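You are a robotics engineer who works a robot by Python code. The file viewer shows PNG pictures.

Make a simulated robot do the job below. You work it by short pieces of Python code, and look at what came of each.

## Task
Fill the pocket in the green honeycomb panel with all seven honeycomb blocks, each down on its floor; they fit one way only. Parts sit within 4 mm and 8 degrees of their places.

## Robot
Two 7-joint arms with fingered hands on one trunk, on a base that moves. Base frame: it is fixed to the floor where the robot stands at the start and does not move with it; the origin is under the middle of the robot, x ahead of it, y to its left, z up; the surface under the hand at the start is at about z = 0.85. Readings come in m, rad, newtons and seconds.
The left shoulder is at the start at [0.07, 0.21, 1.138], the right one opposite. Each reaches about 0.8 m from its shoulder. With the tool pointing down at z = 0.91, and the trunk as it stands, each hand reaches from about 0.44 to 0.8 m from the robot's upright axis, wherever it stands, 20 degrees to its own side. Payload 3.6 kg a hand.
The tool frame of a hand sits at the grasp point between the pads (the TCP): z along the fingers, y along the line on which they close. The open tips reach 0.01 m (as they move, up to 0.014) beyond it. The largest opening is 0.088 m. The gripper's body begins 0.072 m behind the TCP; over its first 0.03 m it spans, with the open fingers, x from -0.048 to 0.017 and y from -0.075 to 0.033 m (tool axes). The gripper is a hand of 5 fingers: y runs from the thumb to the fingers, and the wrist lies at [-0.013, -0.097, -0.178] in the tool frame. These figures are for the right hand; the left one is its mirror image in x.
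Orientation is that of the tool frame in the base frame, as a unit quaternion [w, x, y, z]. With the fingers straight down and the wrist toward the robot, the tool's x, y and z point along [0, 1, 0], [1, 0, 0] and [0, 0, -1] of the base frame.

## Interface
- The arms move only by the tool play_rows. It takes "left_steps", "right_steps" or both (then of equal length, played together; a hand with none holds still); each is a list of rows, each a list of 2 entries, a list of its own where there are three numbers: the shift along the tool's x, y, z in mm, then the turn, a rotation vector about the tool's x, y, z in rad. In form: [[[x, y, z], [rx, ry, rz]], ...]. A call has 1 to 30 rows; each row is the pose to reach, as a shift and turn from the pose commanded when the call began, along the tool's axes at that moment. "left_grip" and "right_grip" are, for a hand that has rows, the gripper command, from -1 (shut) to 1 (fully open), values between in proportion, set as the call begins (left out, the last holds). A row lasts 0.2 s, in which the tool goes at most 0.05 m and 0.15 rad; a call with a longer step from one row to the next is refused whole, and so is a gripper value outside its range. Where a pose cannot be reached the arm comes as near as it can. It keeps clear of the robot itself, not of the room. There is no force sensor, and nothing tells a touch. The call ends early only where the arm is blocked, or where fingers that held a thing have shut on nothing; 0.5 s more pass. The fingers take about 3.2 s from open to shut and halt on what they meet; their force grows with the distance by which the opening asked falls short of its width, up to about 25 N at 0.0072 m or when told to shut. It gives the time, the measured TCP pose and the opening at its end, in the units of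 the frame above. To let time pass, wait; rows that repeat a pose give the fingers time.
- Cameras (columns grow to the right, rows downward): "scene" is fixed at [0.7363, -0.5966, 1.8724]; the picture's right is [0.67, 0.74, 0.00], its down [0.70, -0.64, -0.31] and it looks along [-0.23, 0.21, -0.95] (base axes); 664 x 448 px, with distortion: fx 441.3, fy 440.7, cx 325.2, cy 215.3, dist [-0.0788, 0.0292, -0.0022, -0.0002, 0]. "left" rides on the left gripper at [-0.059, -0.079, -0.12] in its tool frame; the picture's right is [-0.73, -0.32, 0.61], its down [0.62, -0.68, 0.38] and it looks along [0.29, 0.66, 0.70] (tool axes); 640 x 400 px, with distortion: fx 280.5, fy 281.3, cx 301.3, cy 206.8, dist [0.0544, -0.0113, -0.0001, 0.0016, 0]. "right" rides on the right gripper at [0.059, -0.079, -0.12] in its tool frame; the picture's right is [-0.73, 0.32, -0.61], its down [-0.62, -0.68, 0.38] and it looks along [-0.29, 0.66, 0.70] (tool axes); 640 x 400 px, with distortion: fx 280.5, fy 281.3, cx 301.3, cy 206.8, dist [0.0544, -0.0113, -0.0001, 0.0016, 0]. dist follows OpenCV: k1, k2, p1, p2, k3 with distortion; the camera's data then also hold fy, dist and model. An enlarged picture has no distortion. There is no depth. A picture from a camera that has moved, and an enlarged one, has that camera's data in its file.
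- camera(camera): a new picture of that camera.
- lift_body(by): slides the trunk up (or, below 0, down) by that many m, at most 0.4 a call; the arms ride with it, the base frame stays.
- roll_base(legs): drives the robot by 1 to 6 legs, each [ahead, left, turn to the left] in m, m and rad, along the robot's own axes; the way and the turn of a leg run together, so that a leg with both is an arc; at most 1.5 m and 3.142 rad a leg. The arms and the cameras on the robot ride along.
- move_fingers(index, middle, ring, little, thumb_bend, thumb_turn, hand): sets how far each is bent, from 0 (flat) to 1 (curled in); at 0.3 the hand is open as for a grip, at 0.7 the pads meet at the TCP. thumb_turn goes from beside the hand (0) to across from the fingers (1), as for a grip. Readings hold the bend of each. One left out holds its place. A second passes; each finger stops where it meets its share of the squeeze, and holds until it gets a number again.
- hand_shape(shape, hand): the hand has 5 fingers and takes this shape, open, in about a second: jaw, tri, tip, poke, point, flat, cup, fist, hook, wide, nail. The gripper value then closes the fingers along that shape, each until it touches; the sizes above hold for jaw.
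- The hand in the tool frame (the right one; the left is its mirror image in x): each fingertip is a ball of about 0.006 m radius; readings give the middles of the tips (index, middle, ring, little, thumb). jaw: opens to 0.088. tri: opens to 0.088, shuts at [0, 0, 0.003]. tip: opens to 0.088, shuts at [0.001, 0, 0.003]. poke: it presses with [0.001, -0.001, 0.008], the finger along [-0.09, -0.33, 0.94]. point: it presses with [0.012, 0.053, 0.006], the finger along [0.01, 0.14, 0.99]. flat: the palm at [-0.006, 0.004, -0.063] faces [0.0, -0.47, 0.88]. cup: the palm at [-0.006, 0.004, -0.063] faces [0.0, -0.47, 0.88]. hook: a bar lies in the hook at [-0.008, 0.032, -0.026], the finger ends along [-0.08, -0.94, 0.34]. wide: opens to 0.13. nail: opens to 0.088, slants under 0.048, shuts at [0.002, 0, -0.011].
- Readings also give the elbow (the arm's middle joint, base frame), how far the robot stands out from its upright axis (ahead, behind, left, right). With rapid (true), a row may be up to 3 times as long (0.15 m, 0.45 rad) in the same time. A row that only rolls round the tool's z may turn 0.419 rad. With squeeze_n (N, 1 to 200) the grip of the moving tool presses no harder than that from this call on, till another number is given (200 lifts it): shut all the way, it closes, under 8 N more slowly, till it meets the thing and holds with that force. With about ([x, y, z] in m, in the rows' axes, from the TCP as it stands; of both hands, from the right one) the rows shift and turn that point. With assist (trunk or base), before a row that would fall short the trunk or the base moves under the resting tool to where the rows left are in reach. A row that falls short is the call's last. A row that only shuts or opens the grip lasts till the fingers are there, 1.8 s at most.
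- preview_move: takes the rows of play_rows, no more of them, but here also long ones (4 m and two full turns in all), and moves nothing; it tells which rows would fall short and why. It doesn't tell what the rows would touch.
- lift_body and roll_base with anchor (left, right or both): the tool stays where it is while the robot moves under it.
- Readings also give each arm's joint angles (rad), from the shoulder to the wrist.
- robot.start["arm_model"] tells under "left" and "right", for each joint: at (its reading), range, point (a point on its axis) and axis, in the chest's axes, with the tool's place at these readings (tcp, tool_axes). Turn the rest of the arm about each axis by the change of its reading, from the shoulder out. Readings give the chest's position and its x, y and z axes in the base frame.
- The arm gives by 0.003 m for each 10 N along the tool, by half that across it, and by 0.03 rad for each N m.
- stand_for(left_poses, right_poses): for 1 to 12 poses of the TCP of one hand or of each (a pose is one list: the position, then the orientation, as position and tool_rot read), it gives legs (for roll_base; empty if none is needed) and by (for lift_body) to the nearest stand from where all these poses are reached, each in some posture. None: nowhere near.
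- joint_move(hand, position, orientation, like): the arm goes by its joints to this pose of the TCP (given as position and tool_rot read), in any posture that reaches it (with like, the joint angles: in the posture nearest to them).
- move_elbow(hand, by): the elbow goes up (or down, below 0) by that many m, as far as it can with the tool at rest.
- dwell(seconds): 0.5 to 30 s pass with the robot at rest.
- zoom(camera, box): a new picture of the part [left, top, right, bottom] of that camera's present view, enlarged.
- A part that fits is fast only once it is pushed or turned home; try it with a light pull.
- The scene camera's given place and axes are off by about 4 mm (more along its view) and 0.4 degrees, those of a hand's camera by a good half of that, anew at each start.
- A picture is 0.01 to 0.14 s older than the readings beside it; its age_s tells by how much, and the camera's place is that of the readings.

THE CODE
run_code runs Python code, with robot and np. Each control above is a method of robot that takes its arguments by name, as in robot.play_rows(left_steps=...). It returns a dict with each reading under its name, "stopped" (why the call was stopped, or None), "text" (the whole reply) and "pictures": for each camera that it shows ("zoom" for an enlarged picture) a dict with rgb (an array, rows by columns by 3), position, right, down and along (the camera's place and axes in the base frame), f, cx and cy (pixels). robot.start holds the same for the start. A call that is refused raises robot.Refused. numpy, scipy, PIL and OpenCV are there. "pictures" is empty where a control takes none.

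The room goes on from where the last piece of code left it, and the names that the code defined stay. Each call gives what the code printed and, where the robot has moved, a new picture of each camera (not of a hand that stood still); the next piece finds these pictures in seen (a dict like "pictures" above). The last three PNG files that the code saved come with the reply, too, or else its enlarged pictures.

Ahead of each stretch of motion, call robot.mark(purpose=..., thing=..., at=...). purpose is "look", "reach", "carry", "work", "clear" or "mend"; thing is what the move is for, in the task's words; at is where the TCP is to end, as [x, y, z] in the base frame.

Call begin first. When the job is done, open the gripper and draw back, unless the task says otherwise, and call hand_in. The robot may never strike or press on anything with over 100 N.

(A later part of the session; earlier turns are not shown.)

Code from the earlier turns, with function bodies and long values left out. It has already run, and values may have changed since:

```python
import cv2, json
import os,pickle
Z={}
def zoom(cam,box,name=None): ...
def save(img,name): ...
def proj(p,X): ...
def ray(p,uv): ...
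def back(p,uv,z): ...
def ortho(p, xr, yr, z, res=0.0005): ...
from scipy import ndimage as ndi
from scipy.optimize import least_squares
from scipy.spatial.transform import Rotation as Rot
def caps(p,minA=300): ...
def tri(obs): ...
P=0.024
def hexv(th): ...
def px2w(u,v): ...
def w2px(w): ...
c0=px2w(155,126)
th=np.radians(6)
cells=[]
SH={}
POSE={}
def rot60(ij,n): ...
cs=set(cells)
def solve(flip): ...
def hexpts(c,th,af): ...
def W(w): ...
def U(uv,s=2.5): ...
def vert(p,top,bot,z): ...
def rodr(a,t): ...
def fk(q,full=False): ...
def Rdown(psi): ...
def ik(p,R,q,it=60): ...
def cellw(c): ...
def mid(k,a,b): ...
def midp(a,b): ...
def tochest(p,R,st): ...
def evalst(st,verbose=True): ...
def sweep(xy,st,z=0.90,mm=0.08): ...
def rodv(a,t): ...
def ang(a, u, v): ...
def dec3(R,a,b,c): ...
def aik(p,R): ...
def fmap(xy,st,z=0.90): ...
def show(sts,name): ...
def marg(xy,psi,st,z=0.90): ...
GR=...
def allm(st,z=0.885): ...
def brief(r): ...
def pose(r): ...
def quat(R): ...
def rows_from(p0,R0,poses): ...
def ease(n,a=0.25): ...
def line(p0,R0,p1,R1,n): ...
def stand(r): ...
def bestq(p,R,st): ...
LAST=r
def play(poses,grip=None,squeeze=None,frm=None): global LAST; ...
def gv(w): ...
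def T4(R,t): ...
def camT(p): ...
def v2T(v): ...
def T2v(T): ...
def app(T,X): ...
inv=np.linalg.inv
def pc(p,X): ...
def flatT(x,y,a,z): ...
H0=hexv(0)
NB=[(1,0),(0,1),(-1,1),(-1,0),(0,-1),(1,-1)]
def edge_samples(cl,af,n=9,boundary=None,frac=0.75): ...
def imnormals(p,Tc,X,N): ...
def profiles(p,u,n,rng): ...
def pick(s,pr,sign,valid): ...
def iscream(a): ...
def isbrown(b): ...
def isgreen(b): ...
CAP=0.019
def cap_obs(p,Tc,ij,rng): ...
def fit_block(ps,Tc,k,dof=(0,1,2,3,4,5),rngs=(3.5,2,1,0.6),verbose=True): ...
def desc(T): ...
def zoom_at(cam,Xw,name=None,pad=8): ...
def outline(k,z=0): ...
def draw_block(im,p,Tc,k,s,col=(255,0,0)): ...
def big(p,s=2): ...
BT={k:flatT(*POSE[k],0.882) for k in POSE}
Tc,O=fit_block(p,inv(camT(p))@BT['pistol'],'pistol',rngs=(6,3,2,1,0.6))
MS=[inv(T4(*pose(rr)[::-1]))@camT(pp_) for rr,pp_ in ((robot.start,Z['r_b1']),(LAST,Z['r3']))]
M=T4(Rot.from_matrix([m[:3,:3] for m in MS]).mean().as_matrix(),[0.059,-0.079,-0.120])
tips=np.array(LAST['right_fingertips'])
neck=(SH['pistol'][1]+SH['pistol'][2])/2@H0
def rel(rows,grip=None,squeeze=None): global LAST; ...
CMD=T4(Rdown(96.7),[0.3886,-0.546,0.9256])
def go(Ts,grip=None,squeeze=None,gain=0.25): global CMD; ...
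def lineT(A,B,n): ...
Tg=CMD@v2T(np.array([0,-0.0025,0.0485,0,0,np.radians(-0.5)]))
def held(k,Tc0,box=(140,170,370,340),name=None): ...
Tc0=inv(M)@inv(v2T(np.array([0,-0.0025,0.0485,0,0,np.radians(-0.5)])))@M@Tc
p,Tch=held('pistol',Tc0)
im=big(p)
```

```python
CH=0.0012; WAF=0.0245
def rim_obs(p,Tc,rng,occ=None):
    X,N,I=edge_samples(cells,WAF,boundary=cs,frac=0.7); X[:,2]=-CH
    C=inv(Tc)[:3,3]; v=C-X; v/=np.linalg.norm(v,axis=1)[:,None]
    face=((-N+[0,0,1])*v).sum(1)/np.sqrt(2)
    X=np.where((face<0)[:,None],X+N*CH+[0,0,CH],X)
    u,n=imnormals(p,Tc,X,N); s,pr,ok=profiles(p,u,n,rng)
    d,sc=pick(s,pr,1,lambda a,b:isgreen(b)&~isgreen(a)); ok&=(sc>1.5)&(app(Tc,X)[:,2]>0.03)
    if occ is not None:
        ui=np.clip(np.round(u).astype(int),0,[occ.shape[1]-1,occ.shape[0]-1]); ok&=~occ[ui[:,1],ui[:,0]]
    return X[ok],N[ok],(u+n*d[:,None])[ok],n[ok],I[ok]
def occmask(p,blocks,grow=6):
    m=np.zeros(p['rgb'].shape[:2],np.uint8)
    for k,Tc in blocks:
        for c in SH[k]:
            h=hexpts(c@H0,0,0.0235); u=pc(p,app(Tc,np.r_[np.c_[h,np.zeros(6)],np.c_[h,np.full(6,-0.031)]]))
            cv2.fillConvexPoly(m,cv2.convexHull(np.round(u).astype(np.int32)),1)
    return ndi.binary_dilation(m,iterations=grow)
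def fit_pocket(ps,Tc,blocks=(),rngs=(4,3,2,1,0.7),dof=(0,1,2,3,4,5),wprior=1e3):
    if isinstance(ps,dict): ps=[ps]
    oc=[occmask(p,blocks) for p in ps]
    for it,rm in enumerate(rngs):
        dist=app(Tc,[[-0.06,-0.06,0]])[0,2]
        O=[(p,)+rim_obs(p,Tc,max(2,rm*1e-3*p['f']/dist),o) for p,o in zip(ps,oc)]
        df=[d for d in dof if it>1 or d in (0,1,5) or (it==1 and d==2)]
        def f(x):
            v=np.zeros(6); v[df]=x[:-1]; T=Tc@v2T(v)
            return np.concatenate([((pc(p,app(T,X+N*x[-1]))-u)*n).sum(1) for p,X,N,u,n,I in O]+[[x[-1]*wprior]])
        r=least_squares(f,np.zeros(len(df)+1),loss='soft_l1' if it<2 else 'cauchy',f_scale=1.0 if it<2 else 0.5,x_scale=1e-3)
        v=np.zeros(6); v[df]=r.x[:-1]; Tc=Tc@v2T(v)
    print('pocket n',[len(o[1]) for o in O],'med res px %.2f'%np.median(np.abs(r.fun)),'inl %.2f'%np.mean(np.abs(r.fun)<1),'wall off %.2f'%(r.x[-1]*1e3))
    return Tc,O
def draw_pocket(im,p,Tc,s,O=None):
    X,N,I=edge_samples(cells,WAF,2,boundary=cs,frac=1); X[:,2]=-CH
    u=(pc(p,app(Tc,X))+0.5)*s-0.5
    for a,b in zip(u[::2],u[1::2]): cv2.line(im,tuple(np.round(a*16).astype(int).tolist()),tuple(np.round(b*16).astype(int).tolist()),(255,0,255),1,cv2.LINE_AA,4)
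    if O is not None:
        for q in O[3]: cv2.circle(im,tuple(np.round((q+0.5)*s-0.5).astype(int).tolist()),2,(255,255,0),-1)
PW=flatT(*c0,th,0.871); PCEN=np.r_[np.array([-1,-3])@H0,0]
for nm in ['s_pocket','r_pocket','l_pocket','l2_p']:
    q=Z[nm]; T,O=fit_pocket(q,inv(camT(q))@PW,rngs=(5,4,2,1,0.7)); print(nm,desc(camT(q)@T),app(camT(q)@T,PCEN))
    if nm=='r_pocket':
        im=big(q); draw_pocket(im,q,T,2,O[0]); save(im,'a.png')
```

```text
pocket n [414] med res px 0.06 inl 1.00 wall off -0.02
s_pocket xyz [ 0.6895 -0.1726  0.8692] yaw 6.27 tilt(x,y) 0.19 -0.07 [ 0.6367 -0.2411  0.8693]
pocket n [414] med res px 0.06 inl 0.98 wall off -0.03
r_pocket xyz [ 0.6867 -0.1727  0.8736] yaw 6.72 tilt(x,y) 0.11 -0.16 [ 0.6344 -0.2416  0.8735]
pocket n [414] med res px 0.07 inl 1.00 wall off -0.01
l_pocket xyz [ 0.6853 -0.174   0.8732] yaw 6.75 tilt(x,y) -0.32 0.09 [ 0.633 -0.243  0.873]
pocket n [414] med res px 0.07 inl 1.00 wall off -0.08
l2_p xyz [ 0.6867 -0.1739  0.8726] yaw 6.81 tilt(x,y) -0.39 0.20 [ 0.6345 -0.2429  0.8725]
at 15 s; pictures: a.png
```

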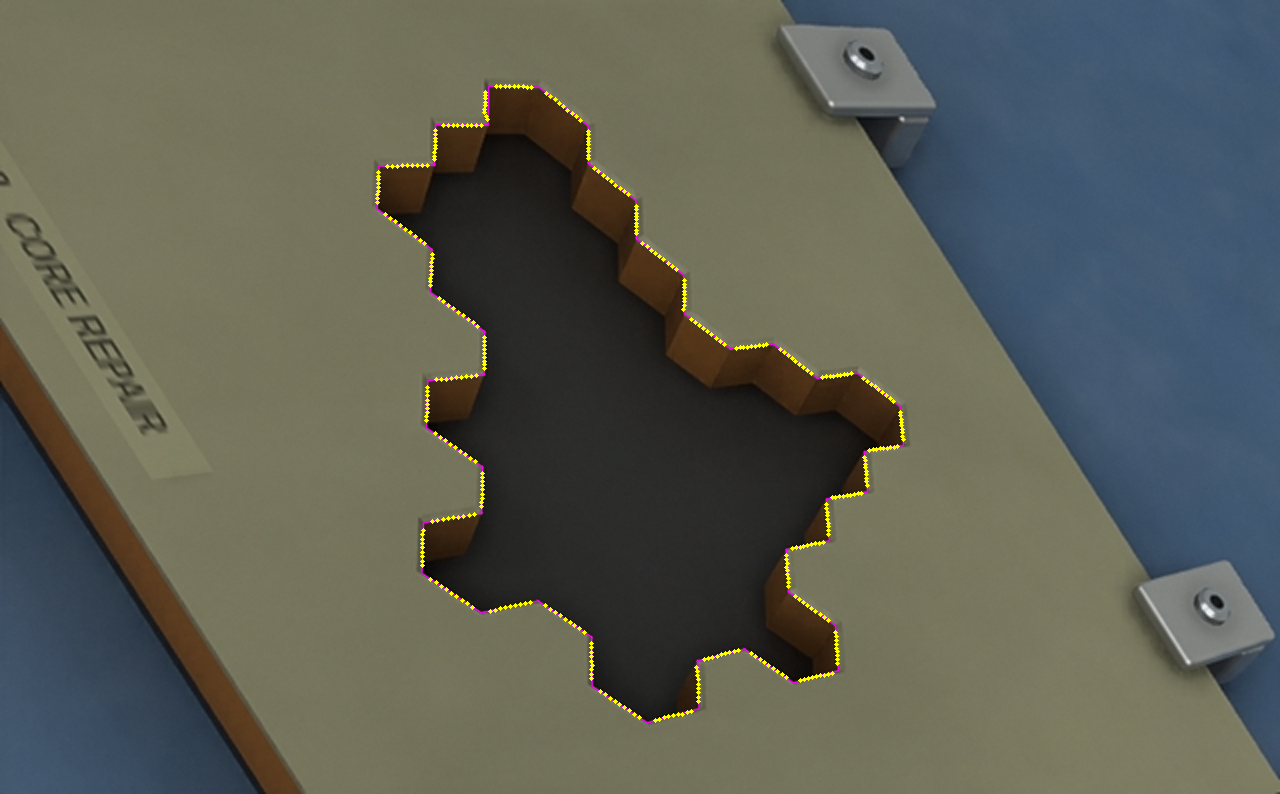

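```python
PW=flatT(0.6852,-0.1725,np.radians(6.7),0.872)
M2=M.copy(); M2[:3,3]+=[0.001,-0.0028,0.001]
PLACE={'pistol':(4,(-3,-3)),'wave':(3,(-1,-1)),'arch':(3,(-1,-4)),'prop':(1,(-1,-3)),'bar3':(0,(-2,0)),'bar4':(3,(2,-5)),'worm':(2,(1,-4))}
def inP(k,z=0.014): n,c=PLACE[k]; return flatT(*(np.array(c)@H0),n*np.pi/3,z)
def yaw(T): return np.degrees(np.arctan2(T[1,1],T[0,1]))
def up(T,d): T=T.copy(); T[2,3]+=d; return T
def arc(A,B,zc,pre=2,post=0,vmax=0.04,wmax=0.14):
    rv=Rot.from_matrix(A[:3,:3].T@B[:3,:3]).as_rotvec(); d=np.linalg.norm((B-A)[:2,3])
    n=int(np.ceil(max(d/vmax,np.linalg.norm(rv)/wmax)*1.2)); s=np.r_[np.zeros(pre),ease(n,0.22),np.ones(post)]; N=len(s)
    sm=lambda x:np.clip(x,0,1)**2*(3-2*np.clip(x,0,1))
    out=[]
    for i in range(N):
        T=T4(A[:3,:3]@Rot.from_rotvec(rv*s[i]).as_matrix(),A[:3,3]+(B-A)[:3,3]*s[i])
        T[2,3]=A[2,3]+(zc-A[2,3])*sm((i+1)/(pre+2))+(B[2,3]-zc)*sm((i+1-(N-4))/4); out.append(T)
    return out
def prev(Ts):
    rows=[[(v[:3]*1000).tolist(),v[3:].tolist()] for v in (T2v(inv(CMD)@T) for T in Ts)]
    t=robot.preview_move(right_steps=rows)['text']; print(t.split('\nright fingertips')[0]); return t.startswith('every row')
def level(T): return T4(Rdown(yaw(T)),T[:3,3])
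Tp=level(PW@inP('pistol')@inv(M2@Tch)); print(Tp[:3,3],yaw(Tp))
path=arc(CMD,up(Tp,0.028),0.93,pre=3); print(len(path),[round(T[2,3],3) for T in path])
if prev(path):
    robot.mark(purpose='carry',thing='first honeycomb block',at=Tp[:3,3].tolist())
    go(path)
```

```text
[ 0.5703 -0.2801  0.8827] -23.892157250305758
22 [np.float64(0.883), np.float64(0.896), np.float64(0.911), np.float64(0.924), np.float64(0.93), np.float64(0.93), np.float64(0.93), np.float64(0.93), np.float64(0.93), np.float64(0.93), np.float64(0.93), np.float64(0.93), np.float64(0.93), np.float64(0.93), np.float64(0.93), np.float64(0.93), np.float64(0.93), np.float64(0.93), np.float64(0.927), np.float64(0.92), np.float64(0.914), np.float64(0.911)]
every row is in reach
t 21.3 stopped None pos [0.5716, -0.2787, 0.9126] rot [-0.001, 0.839, 0.545, 0.0] gap 0.0124
  q [-0.045, 0.007, -0.539, 1.819, -0.522, -1.368, 0.915] bend [0.65, 1.0, 1.0, 1.0, 0.65, 1.0] 
  tips [[0.0006, 0.0111, 0.0027], [-0.0068, -0.0025, -0.0486], [-0.021, -0.0042, -0.0549], [-0.031, -0.0049, -0.0594], [0.0017, -0.0127, 0.0015]] 
  chest [0.1506, -0.1889, 1.3679] base [0.1441, -0.1912, -0.039]
  reading-cmd mm [1.3 1.4 1.9] deg [ 0.1   0.06 -0.09]
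at 21 s; pictures: scene, right
```

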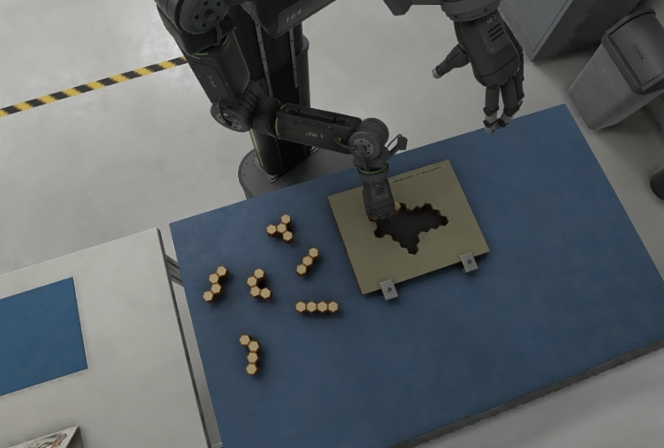

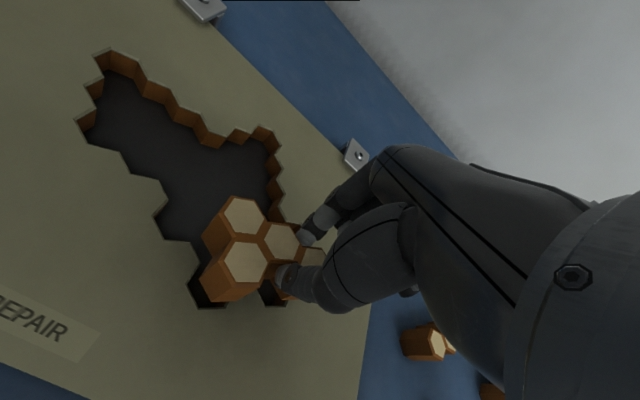

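```python
DONE={}
RIM=edge_samples(cells,0.028,2,boundary=cs,frac=1)[0]
def err_in_pocket(k,Tb):
    Tt=inP(k); X=np.c_[SH[k]@H0,np.zeros(len(SH[k]))]
    print(' top err mm',np.round((app(Tb,X)-app(Tt,X))*1000,1).tolist()); X[:,2]=-0.032
    print(' bottom err mm',np.round((app(Tb,X)-app(Tt,X))*1000,1).tolist(),' rot deg',np.round(np.degrees(Rot.from_matrix(Tb[:3,:3]@Tt[:3,:3].T).as_rotvec()),2))
def measure(k,Tch,Tpc0=None):
    p,Tch=held(k,Tch)
    q=zoom_at('right',app(PW,RIM),pad=10)
    T0=inv(CMD@M2)@PW if Tpc0 is None else Tpc0
    Tpc,O=fit_pocket([q,p],T0,[(k,Tch)]+[(j,T0@T) for j,T in DONE.items()],rngs=(5,4,2,1,0.7))
    Tpc,O=fit_pocket([q,p],Tpc,[(k,Tch)]+[(j,Tpc@T) for j,T in DONE.items()],rngs=(1.5,1,1,0.7))
    print('pocket world (cmd)',desc(CMD@M2@Tpc))
    err_in_pocket(k,inv(Tpc)@Tch)
    im=big(q); draw_pocket(im,q,Tpc,2,O[0]); draw_block(im,q,Tch,k,2); save(im,'a.png')
    im=big(p); draw_pocket(im,p,Tpc,2,O[1]); draw_block(im,p,Tch,k,2); save(im,'b.png')
    return Tch,Tpc
Tch,Tpc=measure('pistol',Tch)
```

```text
pistol n [[54, 49, 10, 54]] med res px 0.08 cap off -0.00
neck in tool [-0.1641  3.6353 -3.9912] xyz [ 0.0357  0.003  -0.0008] yaw 178.96 tilt(x,y) 5.03 0.96
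pocket n [325, 134] med res px 0.11 inl 0.96 wall off -0.03
pocket n [325, 134] med res px 0.11 inl 0.96 wall off -0.03
pocket world (cmd) xyz [ 0.683  -0.1728  0.8694] yaw 6.95 tilt(x,y) 0.00 0.07
 top err mm [[2.1, 0.9, 27.1], [2.2, 0.9, 29.1], [2.3, 0.9, 31.2], [2.1, 0.8, 28.5]]
 bottom err mm [[0.2, -1.2, 27.2], [0.3, -1.2, 29.3], [0.4, -1.2, 31.3], [0.2, -1.3, 28.6]]  rot deg [-3.75  3.4   0.15]
at 21 s; pictures: a.png, b.png
```

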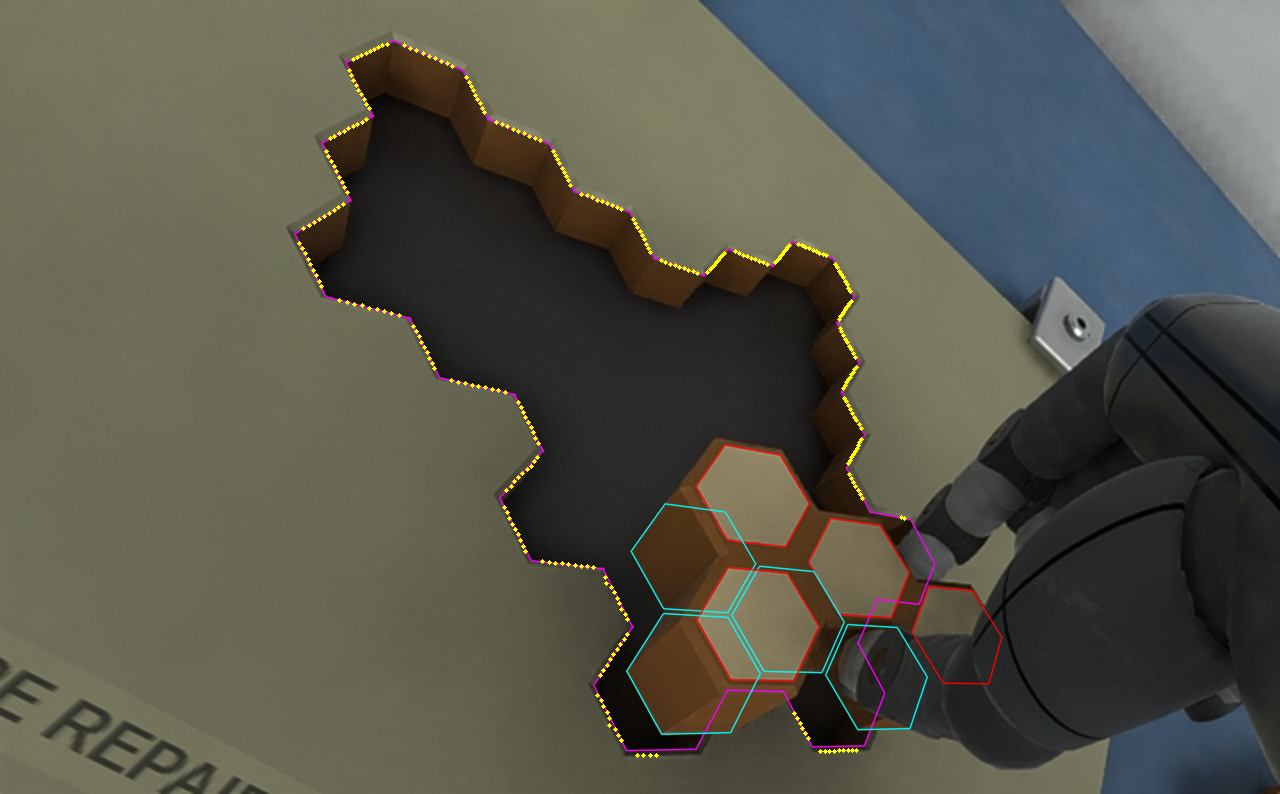

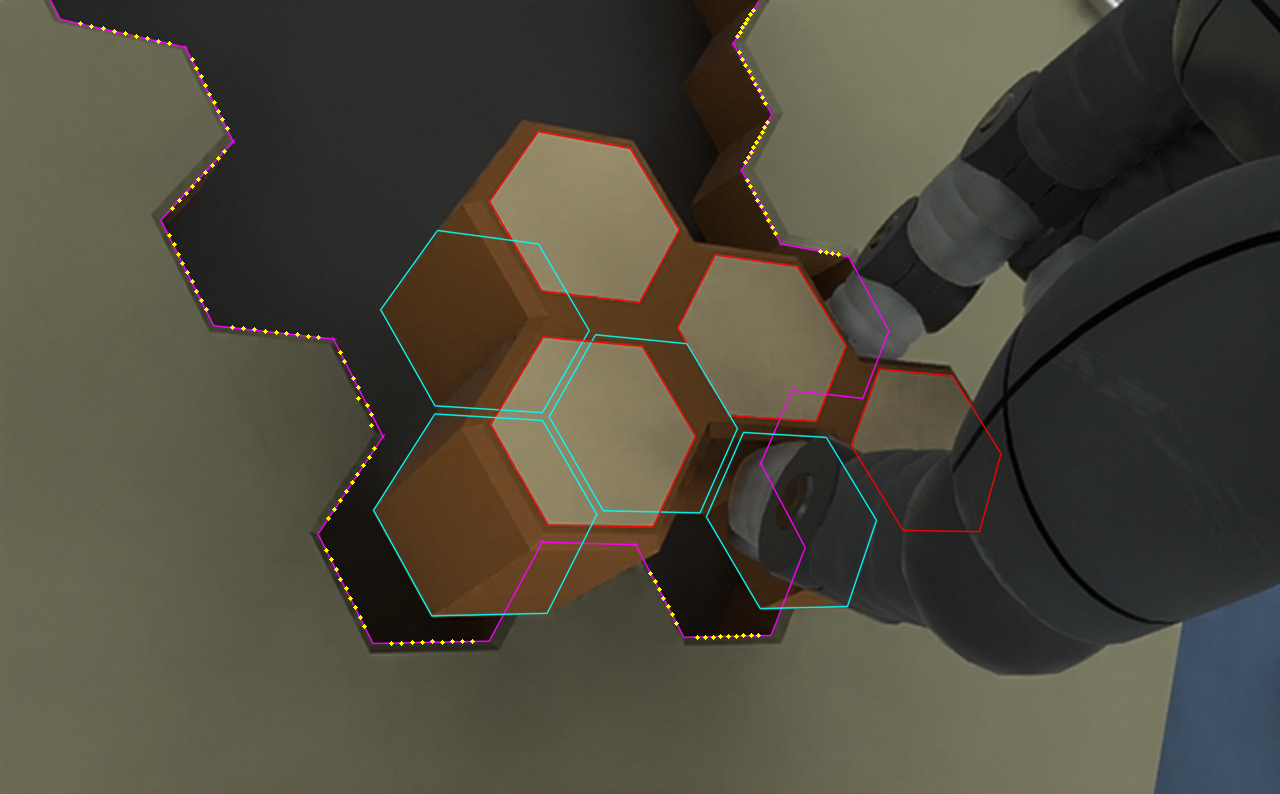

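```python
def tool_for(k,Tch,Tpc,dz,extra=0.,off=(0,0)):
    # tool pose that puts the held block dz above its seat; extra: sag (deg) expected meanwhile
    Tb=M2@Tch
    if extra: Tb=v2T(np.array([0,0,0.002,0,0,0]))@v2T(np.array([0,0,0,0,-np.radians(extra),0]))@v2T(np.array([0,0,-0.002,0,0,0]))@Tb
    Tt=inP(k,0.014+dz); Tt[:2,3]+=off
    return CMD@M2@Tpc@Tt@inv(Tb)
T1=tool_for('pistol',Tch,Tpc,0.0205,extra=0.5); T2=tool_for('pistol',Tch,Tpc,0.0,extra=0.5)
print(T2v(inv(CMD)@T1),T2v(inv(CMD)@tool_for('pistol',Tch,Tpc,0.0205)))
if prev(lineT(CMD,T1,3)+lineT(T1,T2,4)):
    Pw=CMD@M2@Tpc
    go(lineT(CMD,T1,3))
    Tch,Tpc=measure('pistol',Tch,inv(CMD@M2)@Pw)
```

```text
[-0.0017 -0.0014  0.0097 -0.0174  0.0953  0.0024] [-0.0017 -0.0014  0.0097 -0.0174  0.0866  0.0025]
every row is in reach
t 22.3 stopped None pos [0.5692, -0.2804, 0.9034] rot [-0.02, 0.837, 0.544, 0.045] gap 0.0124
  q [-0.094, 0.042, -0.517, 1.833, -0.482, -1.25, 0.965] bend [0.65, 1.0, 1.0, 1.0, 0.65, 1.0] 
  tips [[0.0006, 0.0111, 0.0027], [-0.0068, -0.0025, -0.0486], [-0.021, -0.0042, -0.0549], [-0.031, -0.0049, -0.0594], [0.0017, -0.0127, 0.0015]] 
  chest [0.1504, -0.1891, 1.3679] base [0.1441, -0.1912, -0.039]
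  reading-cmd mm [0.9 0.7 2.5] deg [0.15 0.05 0.08]
pistol n [[54, 49, 14, 54]] med res px 0.08 cap off 0.00
neck in tool [-0.1533  3.65   -3.9473] xyz [ 0.0357  0.003  -0.0007] yaw 178.99 tilt(x,y) 5.26 0.98
pocket n [318, 109] med res px 0.09 inl 0.93 wall off -0.03
pocket n [318, 110] med res px 0.09 inl 0.93 wall off -0.03
pocket world (cmd) xyz [ 0.6841 -0.1722  0.8701] yaw 6.74 tilt(x,y) -0.21 -0.05
 top err mm [[-0.8, -0.9, 20.4], [-0.8, -0.9, 20.4], [-0.7, -0.9, 20.4], [-0.8, -0.9, 20.5]]
 bottom err mm [[-0.9, -0.8, 20.4], [-0.8, -0.8, 20.4], [-0.7, -0.9, 20.4], [-0.9, -0.9, 20.5]]  rot deg [0.15 0.1  0.18]
at 22 s; pictures: scene, right, a.png, b.png
```

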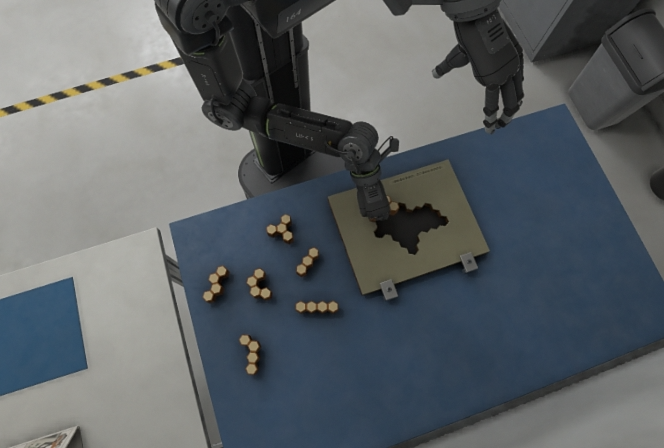

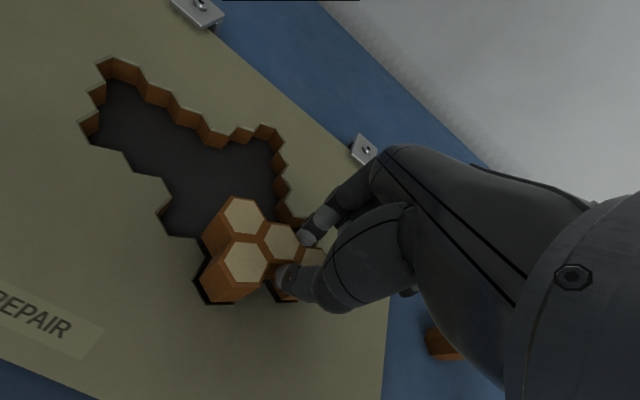

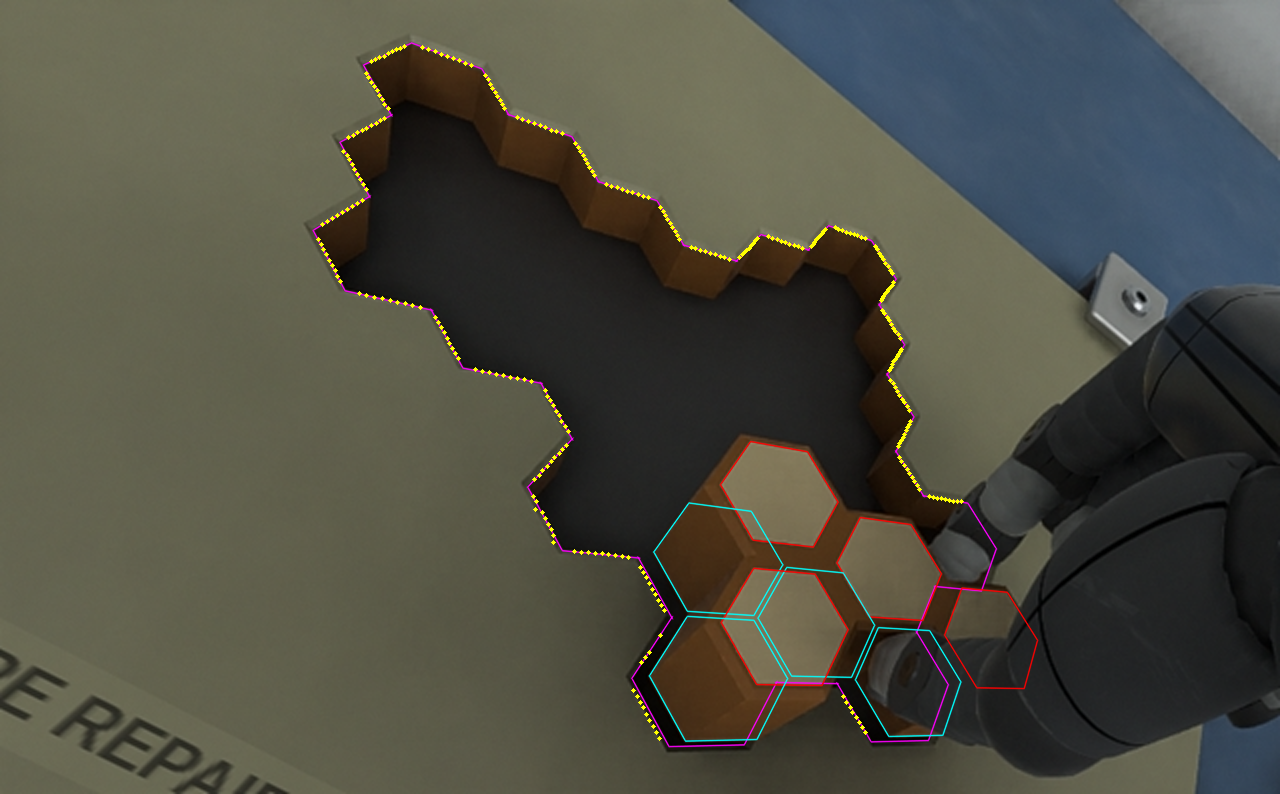

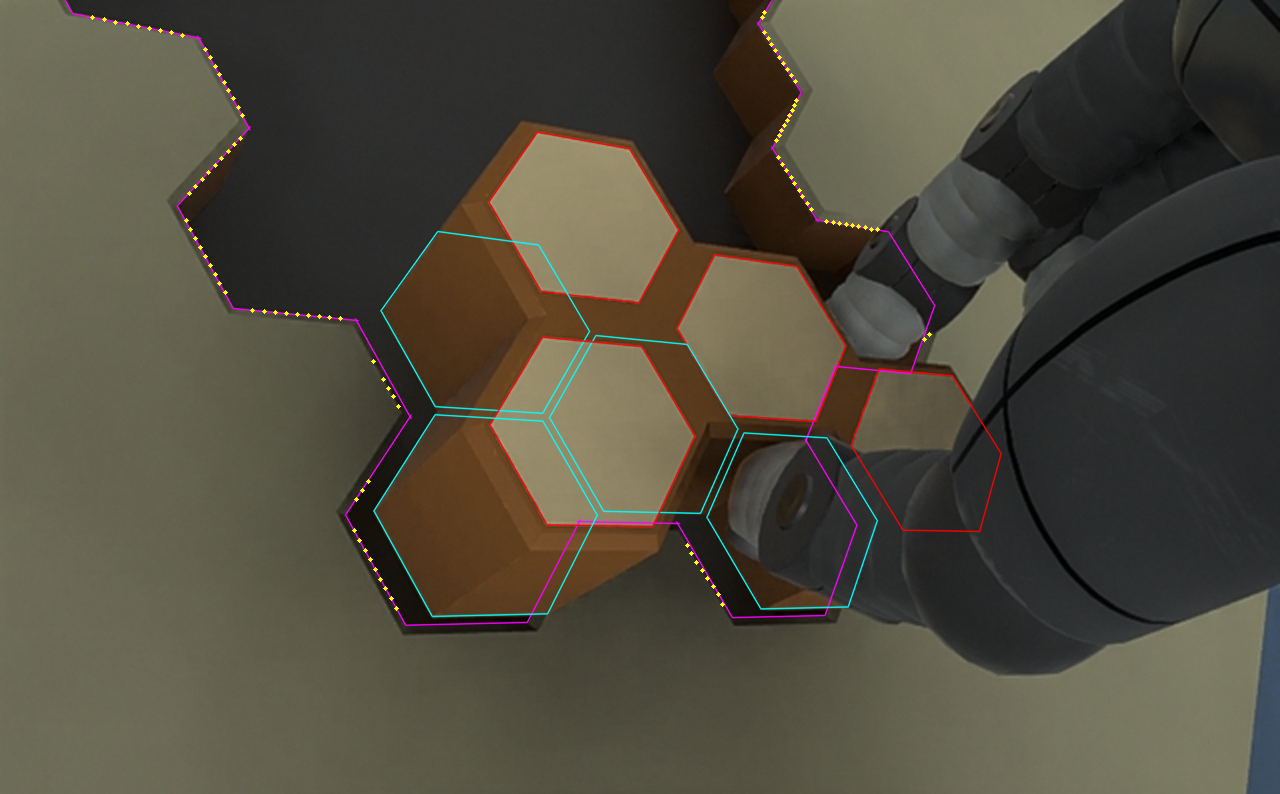

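```python
def insert(k,Tch,Tpc,dzs,extra=0.2,off=(0,0),gain=1.0):
    Pw=CMD@M2@Tpc
    Ts=[tool_for(k,Tch,Tpc,d,extra,off) for d in dzs]
    go(Ts)
    return measure(k,Tch,inv(CMD@M2)@Pw)
Tch,Tpc=insert('pistol',Tch,Tpc,[0.0185,0.015,0.010,0.005,0.0015,0.0])
os.remove('a.png')
```

```text
t 23.8 stopped None pos [0.5699, -0.2812, 0.8836] rot [-0.021, 0.84, 0.54, 0.048] gap 0.0124
  q [-0.099, 0.04, -0.511, 1.77, -0.497, -1.187, 1.005] bend [0.65, 1.0, 1.0, 1.0, 0.65, 1.0] 
  tips [[0.0006, 0.0111, 0.0027], [-0.0068, -0.0025, -0.0486], [-0.021, -0.0042, -0.0549], [-0.031, -0.0049, -0.0594], [0.0017, -0.0127, 0.0015]] 
  chest [0.1505, -0.1889, 1.3679] base [0.1441, -0.1912, -0.039]
  reading-cmd mm [ 0.9 -1.1  3. ] deg [ 0.4   0.05 -0.31]
pistol n [[54, 49, 4, 54]] med res px 0.09 cap off -0.00
neck in tool [-0.1132  3.6461 -3.9408] xyz [ 0.0357  0.0031 -0.0007] yaw 179.20 tilt(x,y) 5.23 1.01
pocket n [302, 75] med res px 0.08 inl 0.98 wall off -0.02
pocket n [304, 75] med res px 0.08 inl 0.97 wall off -0.01
pocket world (cmd) xyz [ 0.6836 -0.1706  0.868 ] yaw 7.12 tilt(x,y) -0.04 0.22
 top err mm [[0.0, -1.0, 1.6], [-0.2, -0.9, 1.3], [-0.4, -0.8, 1.1], [0.0, -0.8, 1.4]]
 bottom err mm [[0.2, -0.8, 1.6], [-0.0, -0.6, 1.3], [-0.2, -0.5, 1.1], [0.2, -0.5, 1.4]]  rot deg [ 0.46 -0.29 -0.57]
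at 24 s; pictures: scene, right, b.png
```

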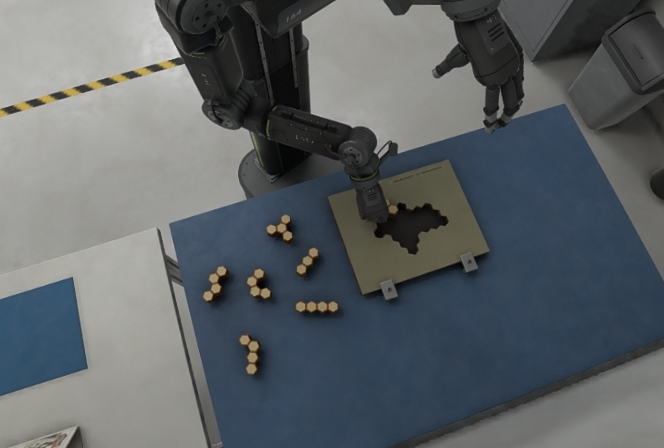

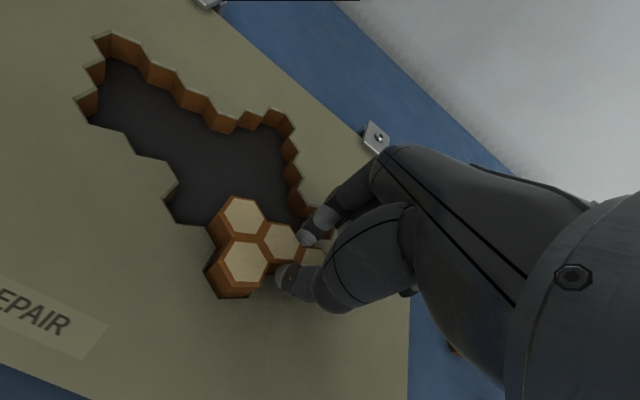

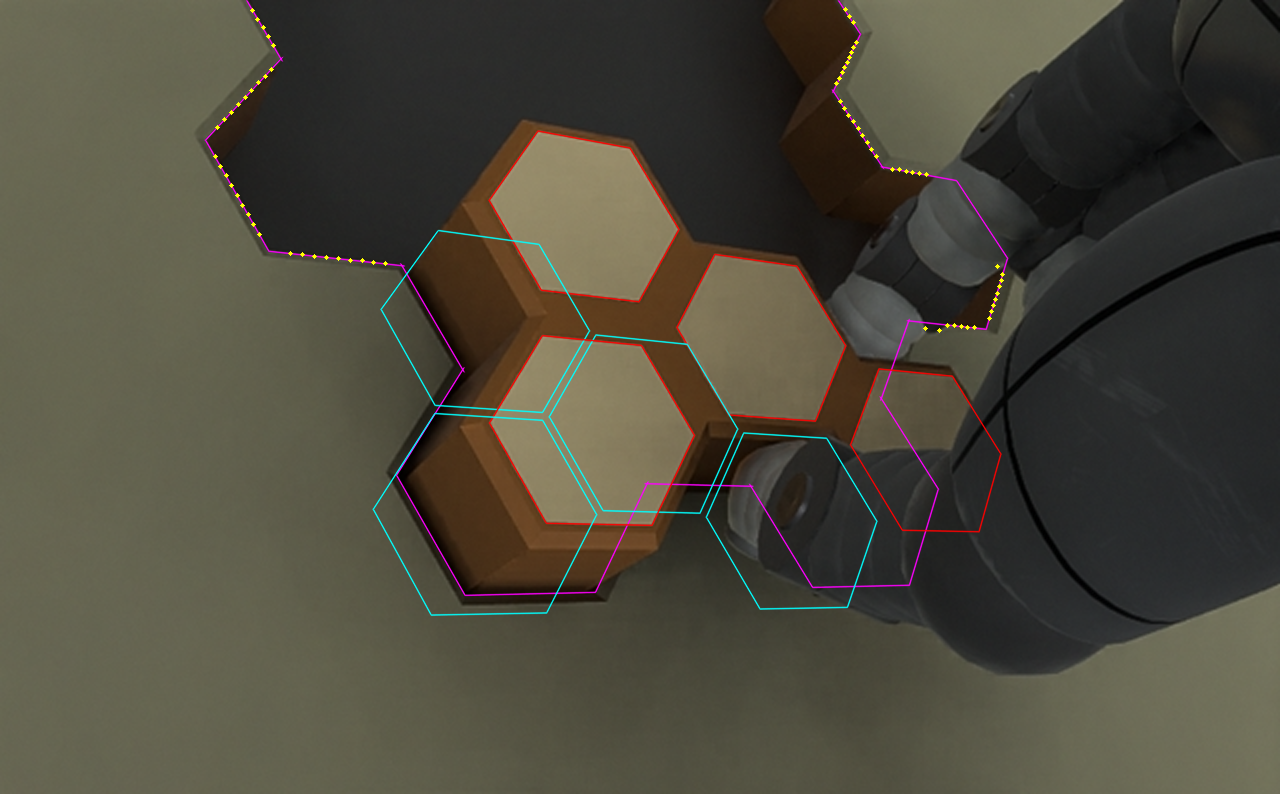

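```python
def release(k,Tch,Tpc,dz=0.001,w=0.025,name='honeycomb block'):
    Pw=CMD@M2@Tpc
    robot.mark(purpose='clear',thing=name,at=up(CMD,0.04)[:3,3].tolist())
    go([up(CMD,-dz)]*2,grip=gv(w))
    Tb,Tpc=measure(k,Tch,inv(CMD@M2)@Pw); DONE[k]=inv(Tpc)@Tb; return Tb,Tpc
Tb,Tpc=release('pistol',Tch,Tpc,name='first honeycomb block'); os.remove('a.png')
GP=np.array([-0.0006,0.0030,-0.0043])   # where the neck's top middle should show in the (nominal) tool frame
def gripT(k):
    # block pose in the nominal tool frame: tool +x runs from cell b to cell a
    a,b=GR[k][0]; A=SH[k][a]@H0; Bq=SH[k][b]@H0; x=np.r_[A-Bq,0]/P; z=np.array([0,0,-1.])
    return T4(np.eye(3),GP)@inv(T4(np.stack([x,np.cross(z,x),z],1),np.r_[(A+Bq)/2,0]))
print(desc(gripT('pistol')))
def graspW(k): return level(BT[k]@inv(M2@inv(M)@gripT(k)))
# scene-camera estimates, shifted to agree with the hand camera
for k in BT:
    x,y,a=POSE[k]; d=rodr([0,0,1],np.radians(0.4))@[x-0.39,y+0.55,0]; BT[k]=flatT(0.39+d[0]-0.0008,-0.55+d[1]-0.0008,a+np.radians(0.4),0.881)
for k in BT: T=graspW(k); Tp=PW@inP(k)@inv(M2@inv(M)@gripT(k)); print(k,T[:3,3],round(yaw(T),1),'->',Tp[:3,3],round(yaw(Tp),1))
path=arc(CMD,up(graspW('arch'),0.032),0.93,pre=2); print(len(path)); prev(path+[graspW('arch')])
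```

```text
t 24.7 stopped None pos [0.5688, -0.2806, 0.8822] rot [-0.021, 0.84, 0.54, 0.048] gap 0.0218
  q [-0.101, 0.04, -0.51, 1.766, -0.497, -1.182, 1.007] bend [0.6, 1.0, 1.0, 1.0, 0.6, 1.0] 
  tips [[0.0008, 0.0164, 0.004], [-0.0071, -0.0018, -0.0485], [-0.021, -0.0042, -0.0549], [-0.031, -0.0049, -0.0594], [-0.0002, -0.0161, 0.0018]] 
  chest [0.1505, -0.1891, 1.3679] base [0.1441, -0.1912, -0.039]
  reading-cmd mm [-0.2 -0.5  2.6] deg [ 0.4   0.05 -0.31]
pistol n [[54, 50, 22, 54]] med res px 0.08 cap off -0.01
neck in tool [ 0.5007  3.4956 -4.2953] xyz [ 0.0363  0.0026 -0.0007] yaw 178.64 tilt(x,y) 5.73 0.86
pocket n [302, 70] med res px 0.10 inl 0.99 wall off -0.03
pocket n [302, 70] med res px 0.10 inl 0.99 wall off -0.03
pocket world (cmd) xyz [ 0.6839 -0.1702  0.8685] yaw 7.13 tilt(x,y) -0.03 0.24
 top err mm [[-0.5, -0.6, 0.1], [-0.5, -0.6, 0.1], [-0.5, -0.6, 0.1], [-0.5, -0.6, 0.0]]
 bottom err mm [[-0.4, -0.7, 0.1], [-0.4, -0.6, 0.1], [-0.4, -0.6, 0.1], [-0.4, -0.6, 0.0]]  rot deg [-0.03 -0.17 -0.04]
xyz [ 0.0354  0.003  -0.0043] yaw 180.00 tilt(x,y) 0.00 0.00
pistol [ 0.3892 -0.5498  0.8777] 97.1 -> [ 0.5706 -0.2804  0.8827] -23.3
prop [ 0.4575 -0.4746  0.8777] 85.9 -> [ 0.6401 -0.2515  0.8827] 36.7
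bar3 [ 0.5475 -0.4919  0.8777] 13.4 -> [ 0.6737 -0.1741  0.8827] 96.7
wave [ 0.4451 -0.6722  0.8777] 64.3 -> [ 0.6229 -0.2115  0.8827] -23.3
arch [ 0.5294 -0.6066  0.8777] 128.8 -> [ 0.5973 -0.2984  0.8827] 36.7
bar4 [ 0.6372 -0.5328  0.8777] -41.5 -> [ 0.6501 -0.2815  0.8827] 96.7
worm [ 0.5986 -0.6958  0.8777] -75.0 -> [ 0.664  -0.2487  0.8827] 36.7
25
every row is in reach
at 25 s; pictures: scene, right, b.png
```

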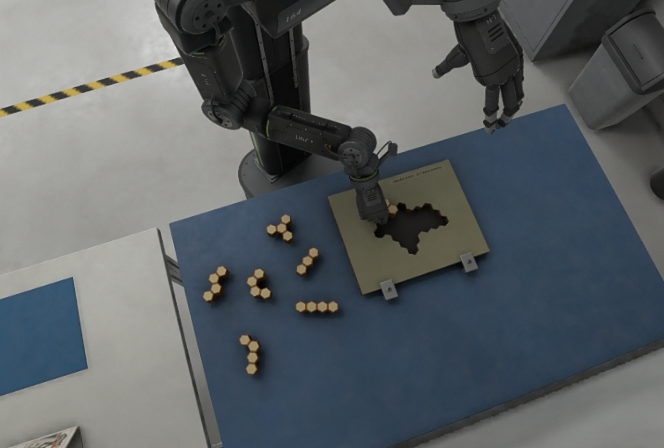

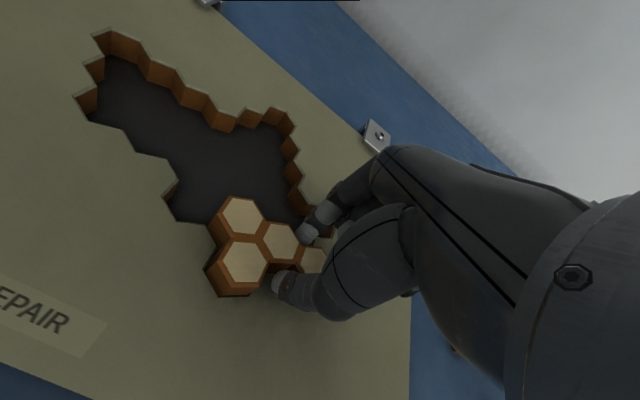

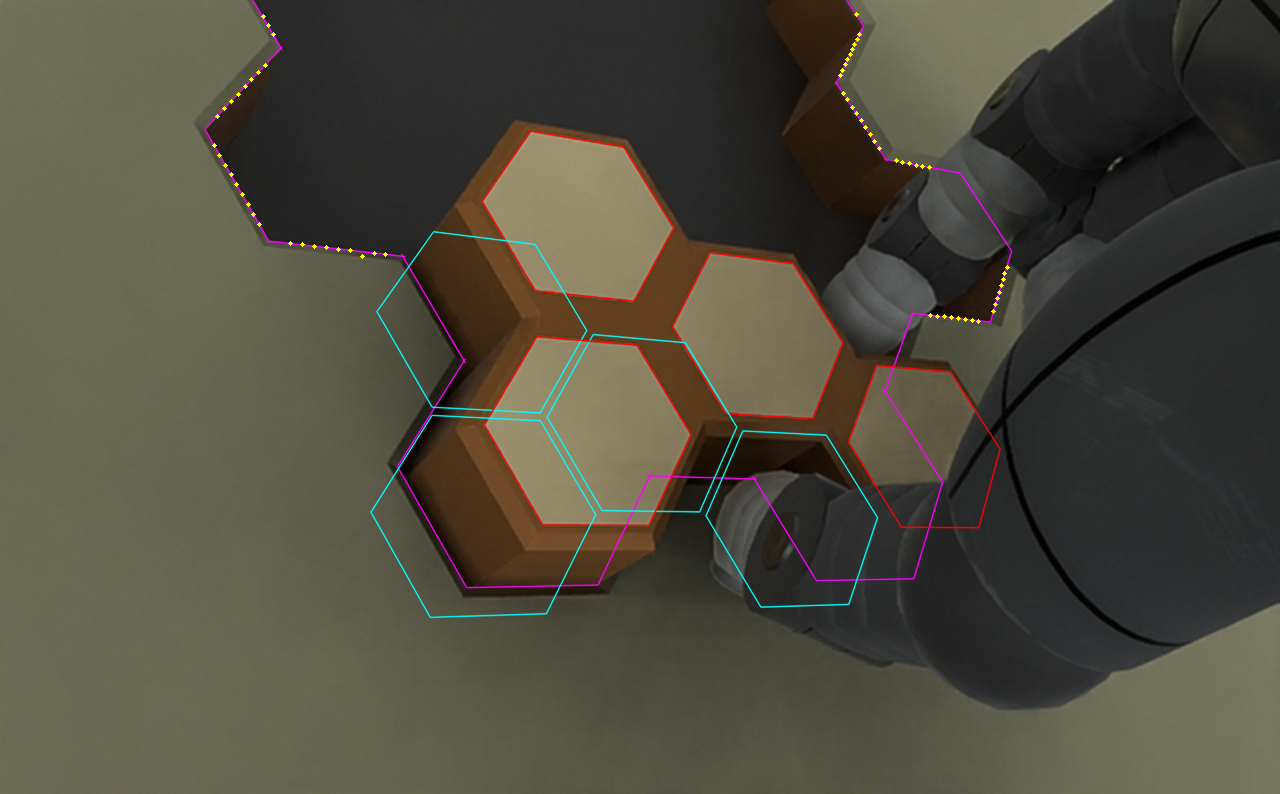

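```python
def look_block(k,nm=None):
    p=zoom_at('right',app(BT[k],np.r_[outline(k),outline(k,-0.032)]),nm,pad=25)
    Tc,O=fit_block(p,inv(CMD@M2)@BT[k],k,rngs=(6,3,2,1,0.6)); Tw=CMD@M2@Tc
    print('world',desc(Tw),'| prior',desc(BT[k]))
    a,b=GR[k][0]; nk=np.r_[(SH[k][a]+SH[k][b])/2@H0,0]; T=flatT(0,0,np.arctan2(Tw[1,0],Tw[0,0]),0); T[:3,3]=app(Tw,nk)-app(T,nk); BT[k]=T
    print('to grasp (tool)',np.round(T2v(inv(CMD)@graspW(k))*[1e3,1e3,1e3,57.3,57.3,57.3],1))
    im=big(p); draw_block(im,p,Tc,k,2); save(im,'a.png')
robot.mark(purpose='reach',thing='second honeycomb block',at=graspW('arch')[:3,3].tolist())
go(path,grip=gv(0.027))
look_block('arch')
```

```text
t 30.9 stopped None pos [0.5288, -0.6061, 0.9102] rot [0.001, -0.33, 0.944, 0.002] gap 0.0272
  q [0.988, 0.984, -1.62, 1.033, 2.072, -1.398, -2.433] bend [0.57, 0.93, 0.95, 0.96, 0.58, 1.0] 
  tips [[-0.0003, 0.0193, 0.003], [-0.0074, -0.0024, -0.04], [-0.0211, -0.0066, -0.0474], [-0.0306, -0.0069, -0.0518], [0.0004, -0.0202, 0.0034]] 
  chest [0.1496, -0.1906, 1.3684] base [0.1441, -0.1912, -0.039]
  reading-cmd mm [-0.6  0.5  0.5] deg [ 0.25 -0.03 -0.23]
arch n [[36, 54, 54, 19]] med res px 0.07 cap off -0.00
world xyz [ 0.4943 -0.5821  0.8807] yaw -80.88 tilt(x,y) 0.09 0.25 | prior xyz [ 0.4935 -0.5818  0.881 ] yaw -81.24 tilt(x,y) 0.00 0.00
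to grasp (tool) [-0.7 -0.6 32.3 -0.  -0.  -0.4]
at 31 s; pictures: scene, right, a.png
```

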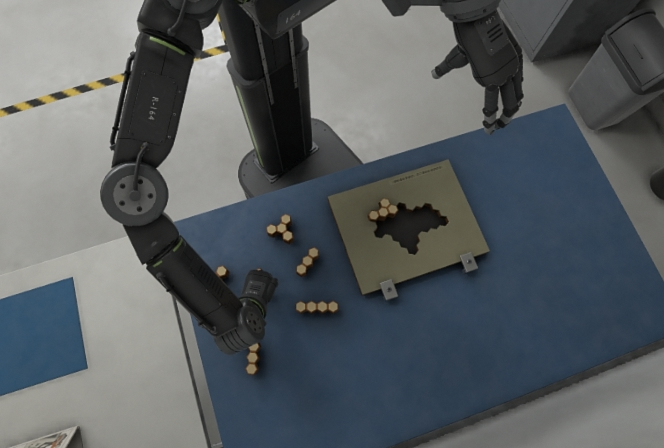

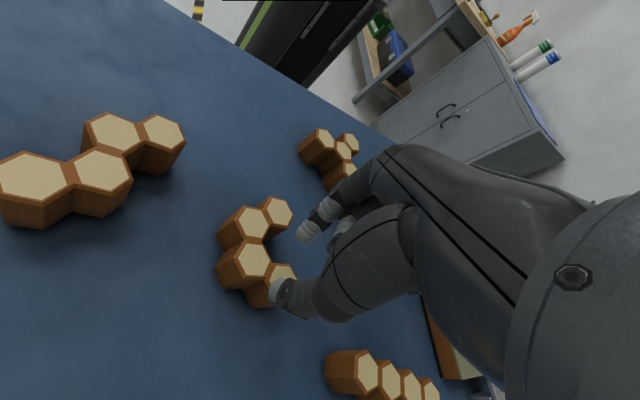

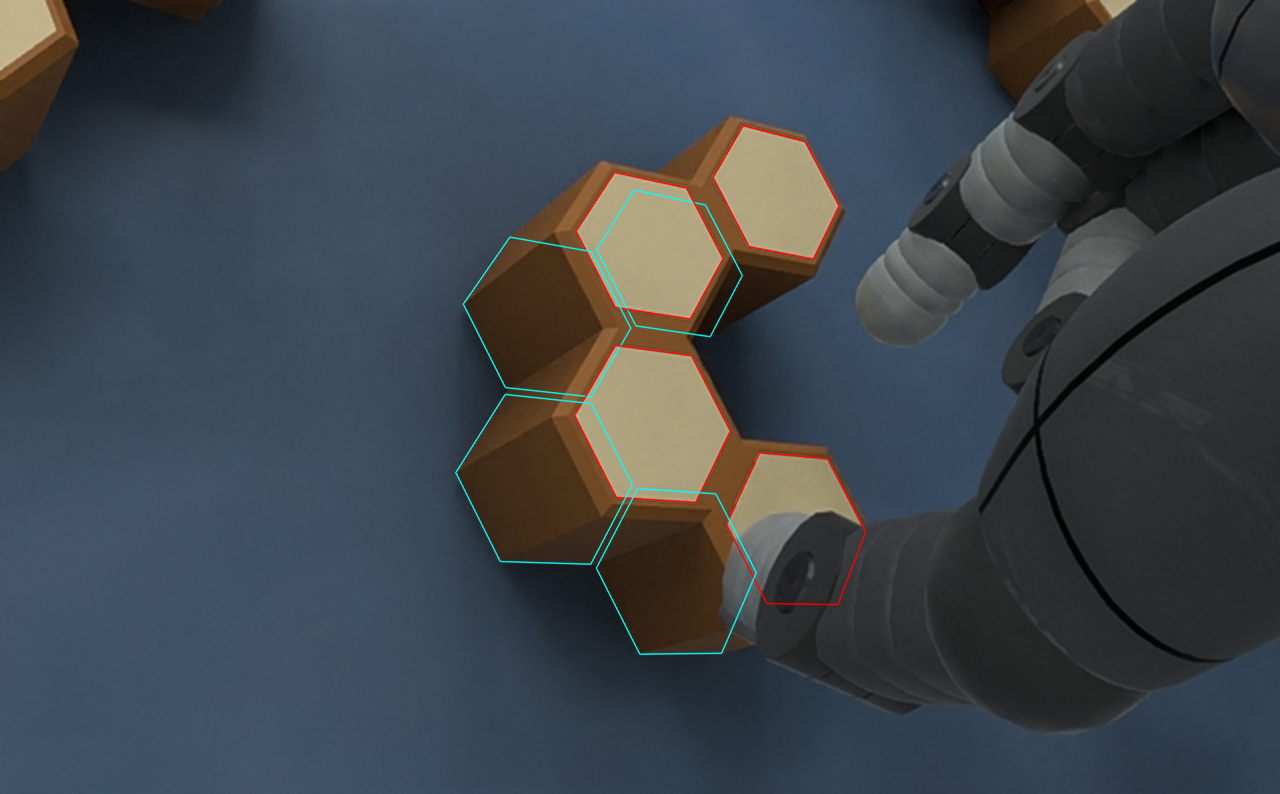

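```python
def grasp(k,sq=18,dz=0.):
    go(lineT(CMD,up(graspW(k),dz),4))
    go([CMD],grip=-1,squeeze=sq)
    p,Tch=held(k,inv(CMD@M2)@BT[k]); im=big(p); draw_block(im,p,Tch,k,2); save(im,'a.png'); return Tch
Tch=grasp('arch')
PW=flatT(0.6842,-0.1718,np.radians(6.9),0.870)
Tp=level(PW@inP('arch')@inv(M2@Tch)); path=arc(CMD,up(Tp,0.043),0.935,pre=3); prev(path+[Tp])
```

```text
t 32.3 stopped None pos [0.5294, -0.6072, 0.878] rot [0.001, -0.333, 0.943, 0.003] gap 0.0272
  q [0.965, 0.89, -1.688, 0.873, 2.131, -1.374, -2.532] bend [0.57, 0.93, 0.95, 0.96, 0.58, 1.0] 
  tips [[-0.0003, 0.0193, 0.003], [-0.0074, -0.0024, -0.04], [-0.0211, -0.0066, -0.0474], [-0.0306, -0.0069, -0.0518], [0.0004, -0.0202, 0.0034]] 
  chest [0.1496, -0.1906, 1.368] base [0.1441, -0.1912, -0.039]
  reading-cmd mm [-0.9 -0.5  0.6] deg [ 0.36  0.01 -0.22]
t 33.9 stopped None pos [0.5291, -0.607, 0.8778] rot [0.0, -0.333, 0.943, 0.003] gap 0.0114
  q [0.963, 0.89, -1.688, 0.874, 2.131, -1.372, -2.532] bend [0.66, 0.97, 0.98, 1.0, 0.65, 1.0] 
  tips [[0.0003, 0.0102, 0.0033], [-0.0066, -0.0026, -0.0454], [-0.0217, -0.0056, -0.0513], [-0.0303, -0.0068, -0.0558], [0.0, -0.0102, 0.0018]] 
  chest [0.1496, -0.1906, 1.368] base [0.1441, -0.1912, -0.039]
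  reading-cmd mm [-1.2 -0.3  0.4] deg [ 0.32  0.12 -0.22]
arch n [[31, 49, 45, 18]] med res px 0.09 cap off -0.01
neck in tool [-1.1765  4.2068 -5.3337] xyz [ 0.011   0.0457 -0.0043] yaw -60.17 tilt(x,y) -0.22 1.52
every row is in reach
at 34 s; pictures: scene, right, a.png
```

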